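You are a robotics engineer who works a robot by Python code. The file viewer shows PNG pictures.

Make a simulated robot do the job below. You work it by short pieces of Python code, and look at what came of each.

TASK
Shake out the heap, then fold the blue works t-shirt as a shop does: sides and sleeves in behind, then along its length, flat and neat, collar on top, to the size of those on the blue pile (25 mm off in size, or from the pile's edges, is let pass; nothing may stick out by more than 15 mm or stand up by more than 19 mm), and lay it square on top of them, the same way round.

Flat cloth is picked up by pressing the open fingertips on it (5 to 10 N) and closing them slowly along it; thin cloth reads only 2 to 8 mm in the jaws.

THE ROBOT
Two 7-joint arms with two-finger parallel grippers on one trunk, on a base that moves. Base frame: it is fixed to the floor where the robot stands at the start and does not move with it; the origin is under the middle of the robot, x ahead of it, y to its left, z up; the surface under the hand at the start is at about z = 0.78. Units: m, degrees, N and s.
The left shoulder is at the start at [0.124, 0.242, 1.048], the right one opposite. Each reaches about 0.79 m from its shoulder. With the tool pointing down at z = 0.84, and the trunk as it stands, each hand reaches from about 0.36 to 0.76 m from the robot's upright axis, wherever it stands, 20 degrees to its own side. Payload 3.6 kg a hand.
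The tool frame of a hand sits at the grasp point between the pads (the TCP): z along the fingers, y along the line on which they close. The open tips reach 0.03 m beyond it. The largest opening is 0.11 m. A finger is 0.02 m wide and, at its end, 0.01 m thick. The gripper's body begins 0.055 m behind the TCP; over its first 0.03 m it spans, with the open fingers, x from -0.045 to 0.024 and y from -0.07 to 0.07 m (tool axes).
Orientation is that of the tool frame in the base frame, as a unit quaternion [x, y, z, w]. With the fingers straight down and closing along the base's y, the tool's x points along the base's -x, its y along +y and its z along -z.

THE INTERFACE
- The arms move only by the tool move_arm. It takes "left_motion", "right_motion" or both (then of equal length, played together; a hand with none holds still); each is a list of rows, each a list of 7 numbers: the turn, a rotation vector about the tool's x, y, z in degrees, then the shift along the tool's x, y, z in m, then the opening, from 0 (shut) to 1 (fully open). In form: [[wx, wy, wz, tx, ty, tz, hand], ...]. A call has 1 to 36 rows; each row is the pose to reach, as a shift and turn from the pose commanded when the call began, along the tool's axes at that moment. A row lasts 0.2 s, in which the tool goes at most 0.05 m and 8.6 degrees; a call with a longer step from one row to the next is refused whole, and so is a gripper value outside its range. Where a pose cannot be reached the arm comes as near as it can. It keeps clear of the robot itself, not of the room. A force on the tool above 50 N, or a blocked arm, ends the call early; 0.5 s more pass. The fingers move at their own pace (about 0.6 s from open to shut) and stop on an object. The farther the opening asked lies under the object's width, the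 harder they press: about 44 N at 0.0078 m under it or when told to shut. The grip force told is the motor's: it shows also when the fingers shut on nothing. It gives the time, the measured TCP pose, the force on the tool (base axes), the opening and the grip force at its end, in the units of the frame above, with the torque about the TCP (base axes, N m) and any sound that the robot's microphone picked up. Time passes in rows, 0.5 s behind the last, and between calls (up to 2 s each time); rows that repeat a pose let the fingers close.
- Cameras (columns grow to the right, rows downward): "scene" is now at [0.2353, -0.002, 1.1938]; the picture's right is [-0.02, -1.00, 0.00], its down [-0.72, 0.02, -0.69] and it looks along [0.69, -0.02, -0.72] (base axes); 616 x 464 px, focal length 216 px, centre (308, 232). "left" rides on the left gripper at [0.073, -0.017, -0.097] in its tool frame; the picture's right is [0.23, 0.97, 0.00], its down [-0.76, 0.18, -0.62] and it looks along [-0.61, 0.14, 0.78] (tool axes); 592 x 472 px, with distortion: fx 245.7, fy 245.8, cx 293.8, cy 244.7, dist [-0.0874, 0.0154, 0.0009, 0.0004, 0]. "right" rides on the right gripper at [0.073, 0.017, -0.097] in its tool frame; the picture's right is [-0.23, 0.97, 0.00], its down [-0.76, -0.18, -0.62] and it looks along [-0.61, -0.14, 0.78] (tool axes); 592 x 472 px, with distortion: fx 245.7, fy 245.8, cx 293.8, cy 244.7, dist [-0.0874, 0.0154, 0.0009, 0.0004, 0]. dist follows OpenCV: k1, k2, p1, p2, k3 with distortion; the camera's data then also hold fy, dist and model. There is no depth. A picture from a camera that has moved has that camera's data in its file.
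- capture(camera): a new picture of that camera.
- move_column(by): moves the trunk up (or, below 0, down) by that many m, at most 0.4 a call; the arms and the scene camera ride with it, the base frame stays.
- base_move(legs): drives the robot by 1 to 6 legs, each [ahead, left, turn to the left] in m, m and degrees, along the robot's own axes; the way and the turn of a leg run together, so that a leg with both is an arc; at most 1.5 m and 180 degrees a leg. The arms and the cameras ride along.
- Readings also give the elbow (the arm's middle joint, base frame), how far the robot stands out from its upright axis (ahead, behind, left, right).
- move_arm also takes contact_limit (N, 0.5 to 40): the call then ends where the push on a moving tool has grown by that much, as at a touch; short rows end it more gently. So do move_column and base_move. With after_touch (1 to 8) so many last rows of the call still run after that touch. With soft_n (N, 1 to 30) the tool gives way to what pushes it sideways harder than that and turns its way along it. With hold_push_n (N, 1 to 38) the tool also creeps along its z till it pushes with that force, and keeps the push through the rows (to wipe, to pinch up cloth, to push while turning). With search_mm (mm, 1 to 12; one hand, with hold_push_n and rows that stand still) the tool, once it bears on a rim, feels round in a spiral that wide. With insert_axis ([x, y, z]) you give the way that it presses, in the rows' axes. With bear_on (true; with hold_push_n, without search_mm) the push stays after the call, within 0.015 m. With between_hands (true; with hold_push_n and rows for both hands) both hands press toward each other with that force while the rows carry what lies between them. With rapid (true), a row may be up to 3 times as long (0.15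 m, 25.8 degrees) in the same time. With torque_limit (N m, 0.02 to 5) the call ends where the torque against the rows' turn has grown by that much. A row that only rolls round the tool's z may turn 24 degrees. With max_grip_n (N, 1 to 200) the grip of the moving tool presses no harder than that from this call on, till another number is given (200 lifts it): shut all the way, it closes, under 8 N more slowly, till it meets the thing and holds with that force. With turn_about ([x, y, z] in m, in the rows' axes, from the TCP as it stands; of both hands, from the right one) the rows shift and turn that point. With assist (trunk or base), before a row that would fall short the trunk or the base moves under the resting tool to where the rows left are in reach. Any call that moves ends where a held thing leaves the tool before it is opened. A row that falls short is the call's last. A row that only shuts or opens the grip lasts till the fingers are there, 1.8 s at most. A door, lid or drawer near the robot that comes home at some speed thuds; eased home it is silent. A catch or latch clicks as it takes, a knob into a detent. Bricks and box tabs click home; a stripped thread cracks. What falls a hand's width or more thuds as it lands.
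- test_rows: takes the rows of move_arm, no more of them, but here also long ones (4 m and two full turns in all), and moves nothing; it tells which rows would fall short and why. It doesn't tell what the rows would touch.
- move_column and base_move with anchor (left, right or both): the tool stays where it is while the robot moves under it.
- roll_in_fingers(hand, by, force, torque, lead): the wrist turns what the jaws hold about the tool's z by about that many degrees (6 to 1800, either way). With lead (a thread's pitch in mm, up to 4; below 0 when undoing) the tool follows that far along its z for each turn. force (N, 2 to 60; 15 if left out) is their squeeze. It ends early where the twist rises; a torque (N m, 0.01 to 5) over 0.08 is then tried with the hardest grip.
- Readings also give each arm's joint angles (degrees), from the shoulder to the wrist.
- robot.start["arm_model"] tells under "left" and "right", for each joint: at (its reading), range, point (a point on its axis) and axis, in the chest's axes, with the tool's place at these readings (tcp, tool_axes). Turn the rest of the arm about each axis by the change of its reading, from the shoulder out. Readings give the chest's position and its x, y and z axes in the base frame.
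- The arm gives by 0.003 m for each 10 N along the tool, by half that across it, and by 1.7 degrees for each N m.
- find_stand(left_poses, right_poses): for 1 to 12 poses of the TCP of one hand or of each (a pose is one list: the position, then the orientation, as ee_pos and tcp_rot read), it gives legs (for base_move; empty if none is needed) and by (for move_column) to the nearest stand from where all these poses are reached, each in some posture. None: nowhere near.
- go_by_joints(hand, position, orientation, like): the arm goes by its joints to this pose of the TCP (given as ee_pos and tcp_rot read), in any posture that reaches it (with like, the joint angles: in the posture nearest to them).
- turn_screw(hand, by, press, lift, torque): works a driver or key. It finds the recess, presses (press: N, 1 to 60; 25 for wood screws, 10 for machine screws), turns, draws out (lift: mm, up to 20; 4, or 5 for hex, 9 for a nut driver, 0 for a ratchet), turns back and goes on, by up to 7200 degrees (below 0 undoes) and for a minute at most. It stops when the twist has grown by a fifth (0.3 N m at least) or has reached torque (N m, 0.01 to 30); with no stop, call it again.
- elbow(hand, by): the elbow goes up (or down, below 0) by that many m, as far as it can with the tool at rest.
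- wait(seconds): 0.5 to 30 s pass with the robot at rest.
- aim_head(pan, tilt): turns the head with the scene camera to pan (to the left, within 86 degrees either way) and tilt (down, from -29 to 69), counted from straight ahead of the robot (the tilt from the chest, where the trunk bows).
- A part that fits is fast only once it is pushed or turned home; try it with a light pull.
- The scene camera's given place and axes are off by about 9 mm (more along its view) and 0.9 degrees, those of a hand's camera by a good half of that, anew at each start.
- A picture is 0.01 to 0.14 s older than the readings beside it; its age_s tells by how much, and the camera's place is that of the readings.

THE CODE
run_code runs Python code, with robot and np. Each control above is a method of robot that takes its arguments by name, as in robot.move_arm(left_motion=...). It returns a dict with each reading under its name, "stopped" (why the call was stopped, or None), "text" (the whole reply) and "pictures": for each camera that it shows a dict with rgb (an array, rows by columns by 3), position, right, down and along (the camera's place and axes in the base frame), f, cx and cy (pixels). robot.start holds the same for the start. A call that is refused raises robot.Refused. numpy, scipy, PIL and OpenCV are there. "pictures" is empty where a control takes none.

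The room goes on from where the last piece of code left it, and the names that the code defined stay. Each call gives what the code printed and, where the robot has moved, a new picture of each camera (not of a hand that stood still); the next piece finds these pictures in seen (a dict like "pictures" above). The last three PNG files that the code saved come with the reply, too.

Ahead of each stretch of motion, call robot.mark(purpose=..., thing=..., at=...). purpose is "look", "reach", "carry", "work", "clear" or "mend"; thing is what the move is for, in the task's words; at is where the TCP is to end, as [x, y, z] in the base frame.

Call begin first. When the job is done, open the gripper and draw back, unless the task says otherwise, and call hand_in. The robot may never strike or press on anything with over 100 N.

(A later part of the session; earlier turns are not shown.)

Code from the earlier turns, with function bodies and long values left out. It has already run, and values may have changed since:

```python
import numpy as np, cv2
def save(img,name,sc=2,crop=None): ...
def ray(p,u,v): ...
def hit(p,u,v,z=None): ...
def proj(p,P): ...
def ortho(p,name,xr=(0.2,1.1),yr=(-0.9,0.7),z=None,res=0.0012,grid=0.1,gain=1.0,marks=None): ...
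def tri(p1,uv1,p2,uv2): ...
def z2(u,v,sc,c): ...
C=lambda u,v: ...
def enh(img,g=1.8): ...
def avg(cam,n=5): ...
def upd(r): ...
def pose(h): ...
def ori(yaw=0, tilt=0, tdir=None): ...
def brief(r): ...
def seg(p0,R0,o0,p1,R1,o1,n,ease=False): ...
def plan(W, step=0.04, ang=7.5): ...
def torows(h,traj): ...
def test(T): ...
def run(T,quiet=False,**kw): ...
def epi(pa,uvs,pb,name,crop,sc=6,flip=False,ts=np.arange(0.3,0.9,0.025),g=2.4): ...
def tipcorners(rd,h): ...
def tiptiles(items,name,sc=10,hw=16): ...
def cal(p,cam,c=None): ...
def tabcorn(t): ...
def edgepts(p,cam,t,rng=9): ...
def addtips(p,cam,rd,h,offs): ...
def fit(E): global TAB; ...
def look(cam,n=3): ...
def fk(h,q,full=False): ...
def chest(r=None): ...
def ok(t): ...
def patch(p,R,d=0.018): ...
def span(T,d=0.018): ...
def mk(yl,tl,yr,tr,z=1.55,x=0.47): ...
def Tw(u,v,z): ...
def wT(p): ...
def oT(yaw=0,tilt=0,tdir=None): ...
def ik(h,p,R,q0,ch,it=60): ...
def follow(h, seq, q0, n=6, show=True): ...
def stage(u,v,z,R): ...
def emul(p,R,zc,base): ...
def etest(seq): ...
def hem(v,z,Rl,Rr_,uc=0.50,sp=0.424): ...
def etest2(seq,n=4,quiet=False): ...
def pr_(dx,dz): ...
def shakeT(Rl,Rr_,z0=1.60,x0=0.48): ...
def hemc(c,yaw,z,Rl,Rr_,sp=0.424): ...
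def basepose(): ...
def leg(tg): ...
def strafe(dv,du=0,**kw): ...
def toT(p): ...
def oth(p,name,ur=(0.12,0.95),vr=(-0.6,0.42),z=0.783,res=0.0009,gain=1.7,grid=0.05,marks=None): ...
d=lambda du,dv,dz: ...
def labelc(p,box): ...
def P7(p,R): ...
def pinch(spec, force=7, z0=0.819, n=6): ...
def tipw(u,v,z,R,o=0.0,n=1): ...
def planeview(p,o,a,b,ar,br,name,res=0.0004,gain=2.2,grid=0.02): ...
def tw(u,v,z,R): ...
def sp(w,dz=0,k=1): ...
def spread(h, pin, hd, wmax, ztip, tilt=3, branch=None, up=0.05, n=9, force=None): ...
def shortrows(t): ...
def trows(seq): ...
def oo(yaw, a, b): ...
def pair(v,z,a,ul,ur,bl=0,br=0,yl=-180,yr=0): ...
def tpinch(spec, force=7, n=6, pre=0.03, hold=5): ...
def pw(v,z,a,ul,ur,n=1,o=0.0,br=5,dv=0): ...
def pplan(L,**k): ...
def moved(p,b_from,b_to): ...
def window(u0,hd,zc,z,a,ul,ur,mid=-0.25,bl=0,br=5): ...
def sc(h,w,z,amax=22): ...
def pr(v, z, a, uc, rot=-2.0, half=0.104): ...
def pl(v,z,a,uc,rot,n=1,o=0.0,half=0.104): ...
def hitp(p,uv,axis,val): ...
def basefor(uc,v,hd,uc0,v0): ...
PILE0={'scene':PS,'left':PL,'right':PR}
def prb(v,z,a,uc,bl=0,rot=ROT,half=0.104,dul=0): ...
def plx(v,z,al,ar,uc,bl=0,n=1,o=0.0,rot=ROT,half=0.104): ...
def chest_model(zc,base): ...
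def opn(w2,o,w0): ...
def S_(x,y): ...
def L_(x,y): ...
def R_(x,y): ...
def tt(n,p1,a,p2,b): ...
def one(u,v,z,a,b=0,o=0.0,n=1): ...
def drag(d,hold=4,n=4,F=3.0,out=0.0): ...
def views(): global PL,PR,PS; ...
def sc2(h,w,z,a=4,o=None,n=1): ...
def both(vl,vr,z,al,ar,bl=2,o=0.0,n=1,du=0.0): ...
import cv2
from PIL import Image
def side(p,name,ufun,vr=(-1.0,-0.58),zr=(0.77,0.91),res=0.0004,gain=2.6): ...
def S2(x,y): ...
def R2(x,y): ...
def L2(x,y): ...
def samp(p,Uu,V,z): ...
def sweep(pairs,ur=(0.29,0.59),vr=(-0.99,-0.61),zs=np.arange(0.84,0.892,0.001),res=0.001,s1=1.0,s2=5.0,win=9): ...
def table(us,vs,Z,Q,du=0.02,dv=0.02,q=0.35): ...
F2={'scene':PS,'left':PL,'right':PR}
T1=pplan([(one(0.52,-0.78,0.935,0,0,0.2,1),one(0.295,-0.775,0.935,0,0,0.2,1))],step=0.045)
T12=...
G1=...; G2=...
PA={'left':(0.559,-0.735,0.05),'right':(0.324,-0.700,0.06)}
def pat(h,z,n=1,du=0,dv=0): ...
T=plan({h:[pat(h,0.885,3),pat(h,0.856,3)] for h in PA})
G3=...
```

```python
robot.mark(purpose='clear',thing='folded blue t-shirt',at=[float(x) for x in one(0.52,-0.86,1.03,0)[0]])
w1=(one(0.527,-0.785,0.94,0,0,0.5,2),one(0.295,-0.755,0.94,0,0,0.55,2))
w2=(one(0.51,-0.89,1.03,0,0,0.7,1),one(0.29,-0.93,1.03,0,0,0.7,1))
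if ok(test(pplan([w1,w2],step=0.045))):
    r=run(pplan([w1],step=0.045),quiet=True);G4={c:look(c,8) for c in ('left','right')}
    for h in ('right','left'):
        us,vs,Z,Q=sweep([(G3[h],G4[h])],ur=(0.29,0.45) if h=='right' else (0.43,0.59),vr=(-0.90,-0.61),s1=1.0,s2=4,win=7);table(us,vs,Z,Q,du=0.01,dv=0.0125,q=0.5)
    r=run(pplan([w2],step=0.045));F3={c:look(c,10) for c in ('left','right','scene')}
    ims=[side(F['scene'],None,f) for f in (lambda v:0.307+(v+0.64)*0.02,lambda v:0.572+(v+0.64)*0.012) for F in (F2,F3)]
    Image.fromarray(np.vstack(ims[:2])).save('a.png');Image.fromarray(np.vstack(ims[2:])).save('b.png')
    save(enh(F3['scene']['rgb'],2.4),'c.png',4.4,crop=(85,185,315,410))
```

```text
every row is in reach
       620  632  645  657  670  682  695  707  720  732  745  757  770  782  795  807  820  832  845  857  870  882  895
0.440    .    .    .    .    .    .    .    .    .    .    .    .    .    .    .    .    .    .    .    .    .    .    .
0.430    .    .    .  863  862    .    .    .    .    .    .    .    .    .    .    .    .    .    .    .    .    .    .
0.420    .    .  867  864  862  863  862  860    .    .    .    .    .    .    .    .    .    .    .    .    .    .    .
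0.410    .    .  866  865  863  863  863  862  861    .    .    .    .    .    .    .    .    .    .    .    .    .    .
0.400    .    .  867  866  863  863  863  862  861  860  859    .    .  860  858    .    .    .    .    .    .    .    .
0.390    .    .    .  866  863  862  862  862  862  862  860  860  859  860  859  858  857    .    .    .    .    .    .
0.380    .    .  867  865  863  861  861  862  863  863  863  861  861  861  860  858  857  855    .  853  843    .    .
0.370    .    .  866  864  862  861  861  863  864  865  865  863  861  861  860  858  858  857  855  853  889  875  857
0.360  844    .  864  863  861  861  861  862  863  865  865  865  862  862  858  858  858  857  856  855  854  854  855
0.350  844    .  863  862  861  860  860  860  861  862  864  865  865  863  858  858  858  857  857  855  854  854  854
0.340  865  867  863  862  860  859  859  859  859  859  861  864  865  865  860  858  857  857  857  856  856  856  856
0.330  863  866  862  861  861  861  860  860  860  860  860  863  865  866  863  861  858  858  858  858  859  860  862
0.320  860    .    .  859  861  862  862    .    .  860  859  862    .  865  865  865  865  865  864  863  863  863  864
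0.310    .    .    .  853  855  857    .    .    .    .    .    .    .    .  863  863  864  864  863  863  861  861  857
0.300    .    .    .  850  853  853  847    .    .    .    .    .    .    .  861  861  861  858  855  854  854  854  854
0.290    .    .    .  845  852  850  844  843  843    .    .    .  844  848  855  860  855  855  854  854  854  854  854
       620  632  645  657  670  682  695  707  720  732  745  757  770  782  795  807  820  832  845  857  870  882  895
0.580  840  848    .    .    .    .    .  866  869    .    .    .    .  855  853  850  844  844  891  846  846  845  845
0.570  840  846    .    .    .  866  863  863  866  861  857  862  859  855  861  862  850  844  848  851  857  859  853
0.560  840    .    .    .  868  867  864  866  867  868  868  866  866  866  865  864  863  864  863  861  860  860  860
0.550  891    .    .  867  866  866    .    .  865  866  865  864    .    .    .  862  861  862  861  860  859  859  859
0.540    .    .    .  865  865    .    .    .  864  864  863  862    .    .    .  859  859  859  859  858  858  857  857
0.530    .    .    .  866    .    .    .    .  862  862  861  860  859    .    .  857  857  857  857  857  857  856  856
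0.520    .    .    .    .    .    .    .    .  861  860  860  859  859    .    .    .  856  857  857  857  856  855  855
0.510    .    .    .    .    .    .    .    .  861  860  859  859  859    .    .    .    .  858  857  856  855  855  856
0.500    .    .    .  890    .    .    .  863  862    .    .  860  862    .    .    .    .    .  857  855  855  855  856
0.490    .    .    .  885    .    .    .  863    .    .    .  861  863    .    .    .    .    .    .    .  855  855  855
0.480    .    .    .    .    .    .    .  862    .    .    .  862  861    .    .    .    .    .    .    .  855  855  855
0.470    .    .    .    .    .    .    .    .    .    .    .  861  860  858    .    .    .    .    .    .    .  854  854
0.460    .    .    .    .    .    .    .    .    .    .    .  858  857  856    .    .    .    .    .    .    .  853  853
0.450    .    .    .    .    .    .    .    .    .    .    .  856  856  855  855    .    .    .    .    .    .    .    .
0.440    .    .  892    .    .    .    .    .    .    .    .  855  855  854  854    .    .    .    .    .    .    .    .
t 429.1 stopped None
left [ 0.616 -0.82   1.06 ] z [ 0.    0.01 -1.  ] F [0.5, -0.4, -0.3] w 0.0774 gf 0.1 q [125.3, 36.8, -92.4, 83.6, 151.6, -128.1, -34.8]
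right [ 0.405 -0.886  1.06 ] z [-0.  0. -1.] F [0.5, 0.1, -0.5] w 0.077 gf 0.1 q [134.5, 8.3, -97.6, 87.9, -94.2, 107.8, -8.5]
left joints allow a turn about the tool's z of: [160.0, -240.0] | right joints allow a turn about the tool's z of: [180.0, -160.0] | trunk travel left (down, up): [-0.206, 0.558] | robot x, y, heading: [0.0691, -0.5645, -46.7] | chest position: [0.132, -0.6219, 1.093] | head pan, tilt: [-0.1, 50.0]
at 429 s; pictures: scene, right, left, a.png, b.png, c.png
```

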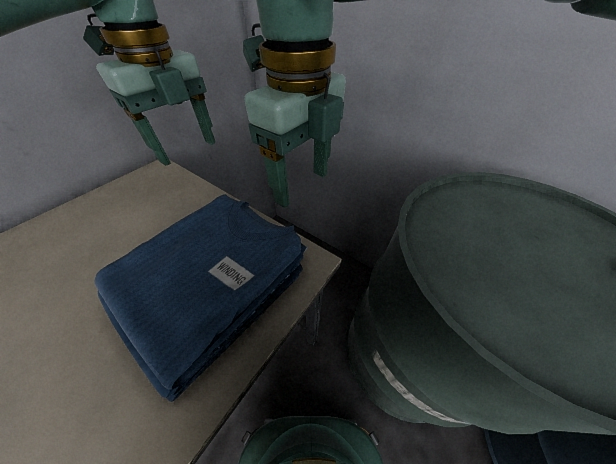

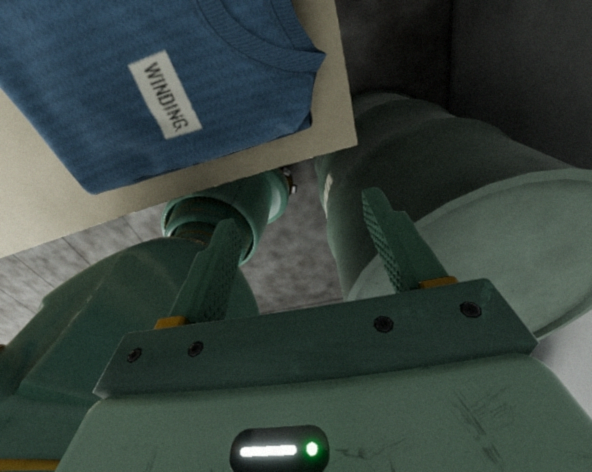

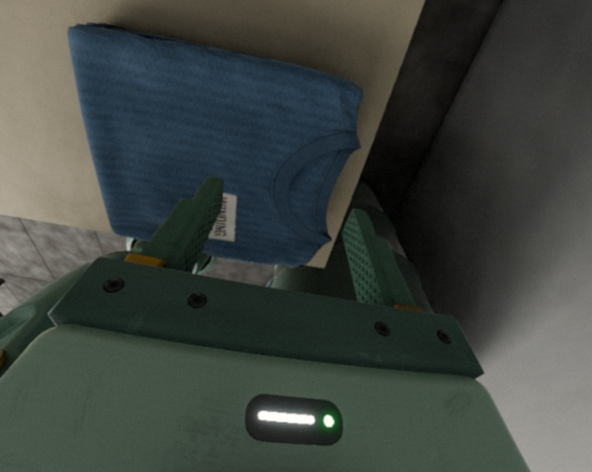

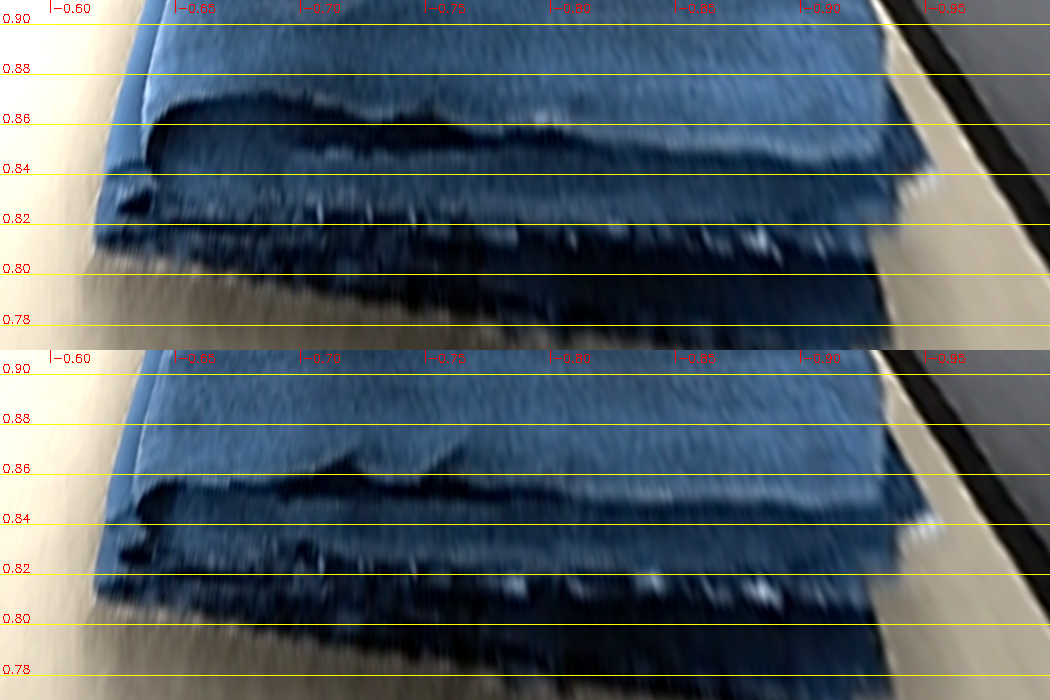

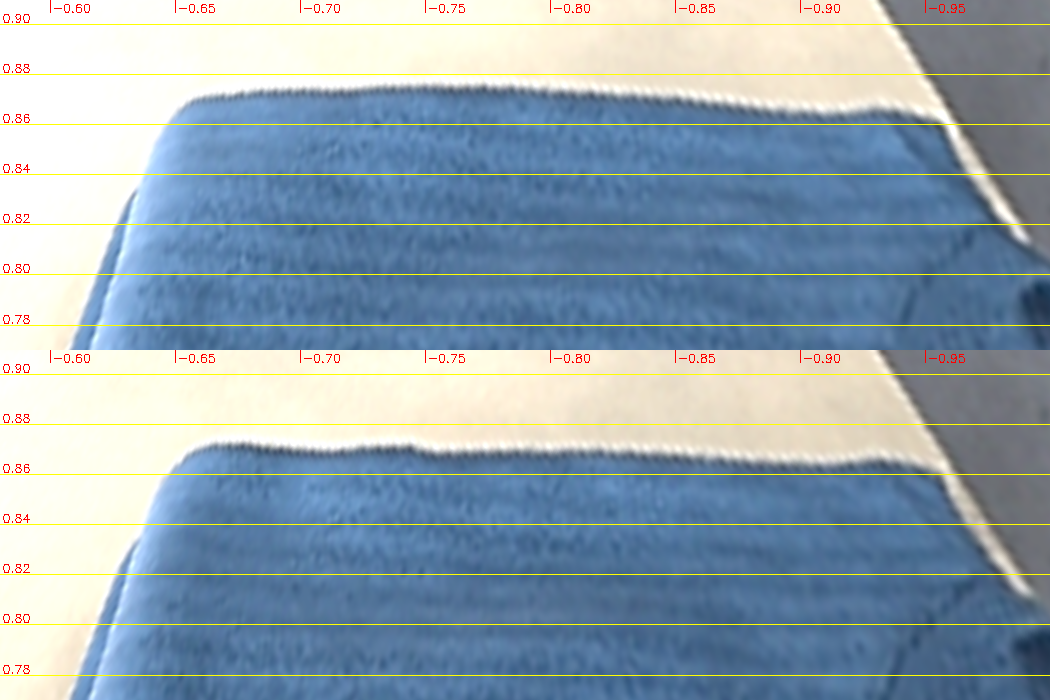

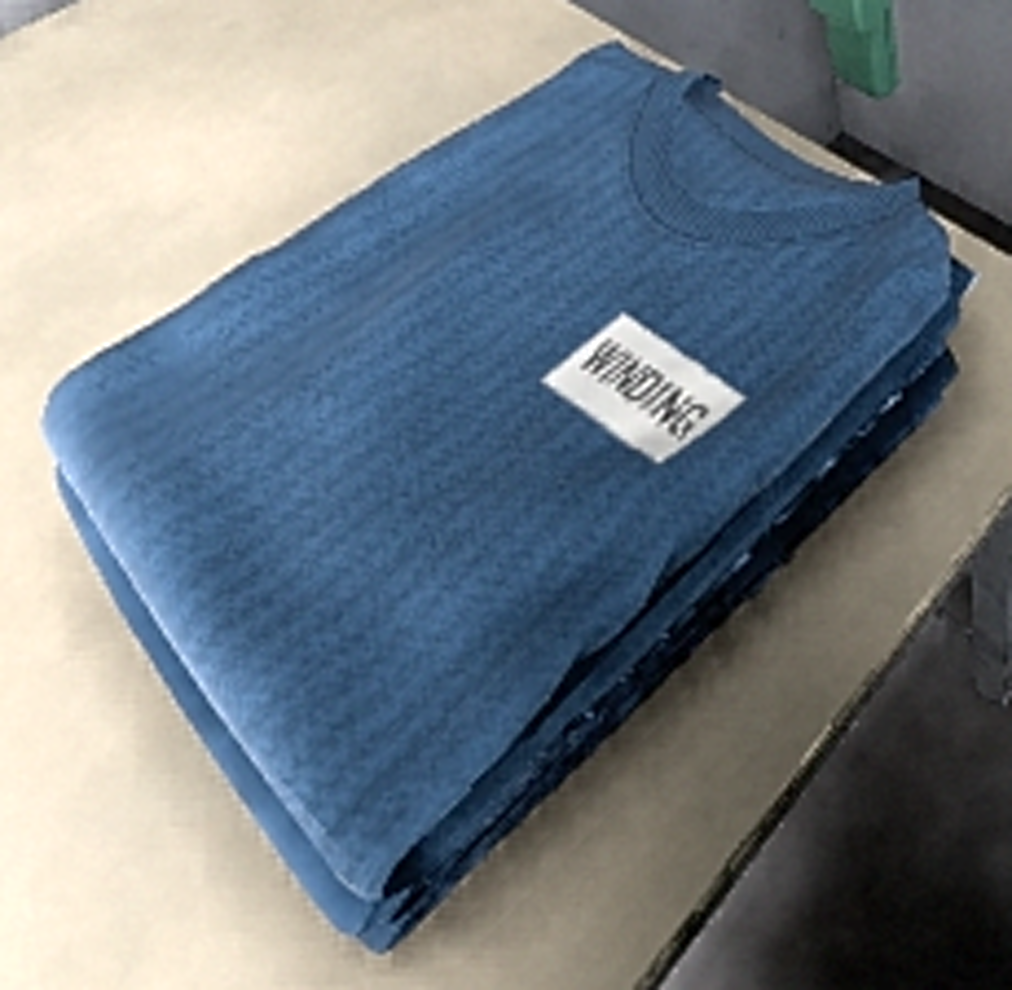

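```python
def topview(p,z,poly,res=0.0006,ur=(0.25,0.63),vr=(-1.02,-0.57),gain=2.0):
    us=np.arange(ur[1],ur[0],-res);vs=np.arange(vr[1],vr[0],-res);V,Uu=np.meshgrid(vs,us)
    uv=proj(toT(p),np.stack([Uu,V,np.full_like(V,z)],-1).reshape(-1,3)).reshape(*V.shape,2).astype(np.float32)
    im=cv2.remap(np.ascontiguousarray(enh(p['rgb'],gain)).astype(np.uint8),uv[...,0],uv[...,1],cv2.INTER_CUBIC)
    pts=np.array([[(vr[1]-v)/res,(ur[1]-u)/res] for u,v in poly]).round().astype(np.int32)
    cv2.polylines(im,[pts],True,(255,40,40),1);return im
poly=[(0.311,-0.615),(0.578,-0.631),(0.566,-0.950),(0.52,-0.962),(0.502,-0.980),(0.43,-0.960),(0.358,-0.974),(0.34,-0.952),(0.296,-0.938)]
Image.fromarray(np.hstack([topview(PILE0['left'],0.831,poly),topview(F3['left'],0.857,poly)])).save('a.png')
Image.fromarray(np.hstack([topview(F3['scene'],0.86,poly,gain=2.3),topview(F3['right'],0.857,poly)])).save('b.png')
```

```text
at 429 s; pictures: a.png, b.png
```

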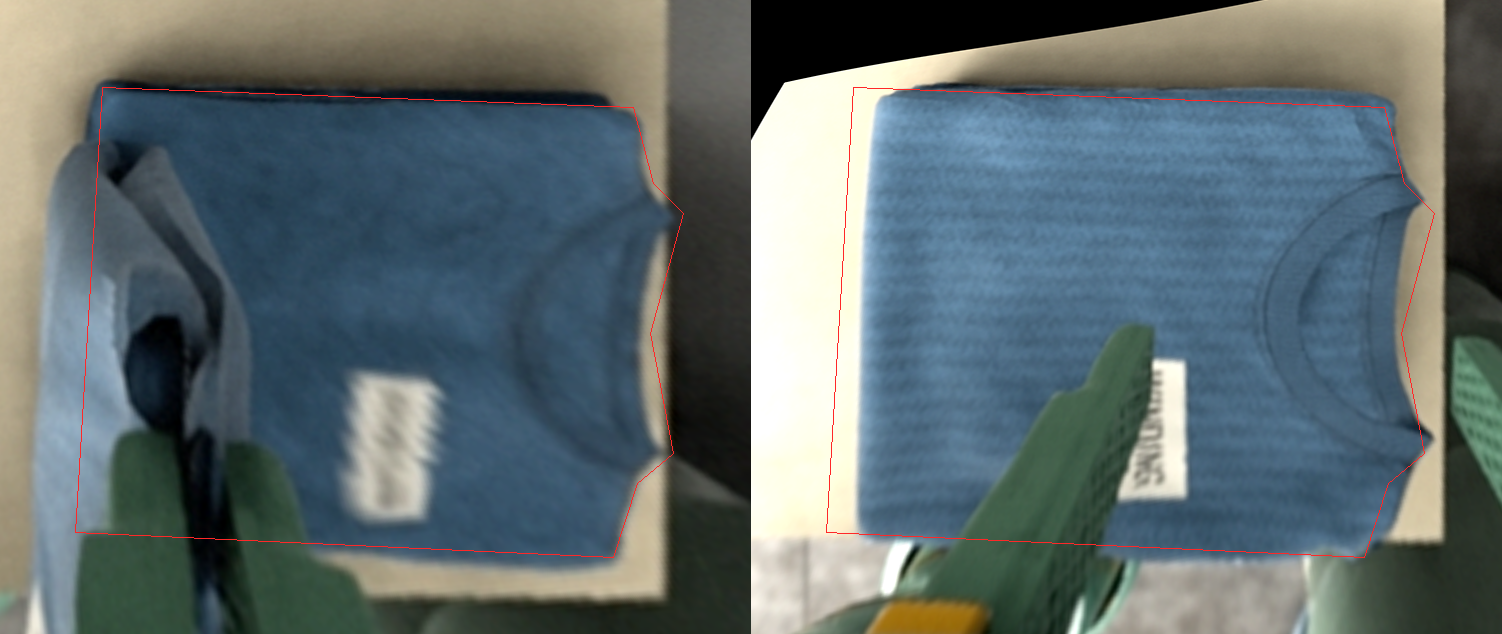

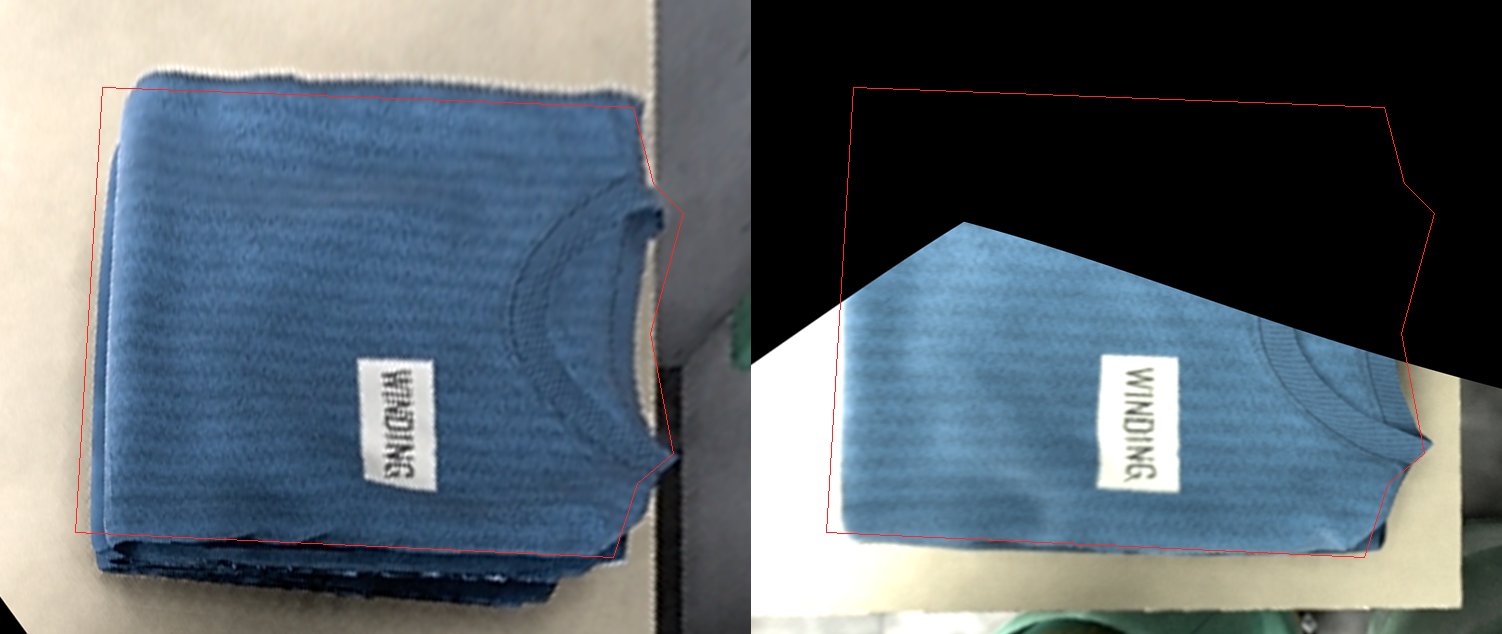

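Request:
hand_in()

```text
Handed in.
```

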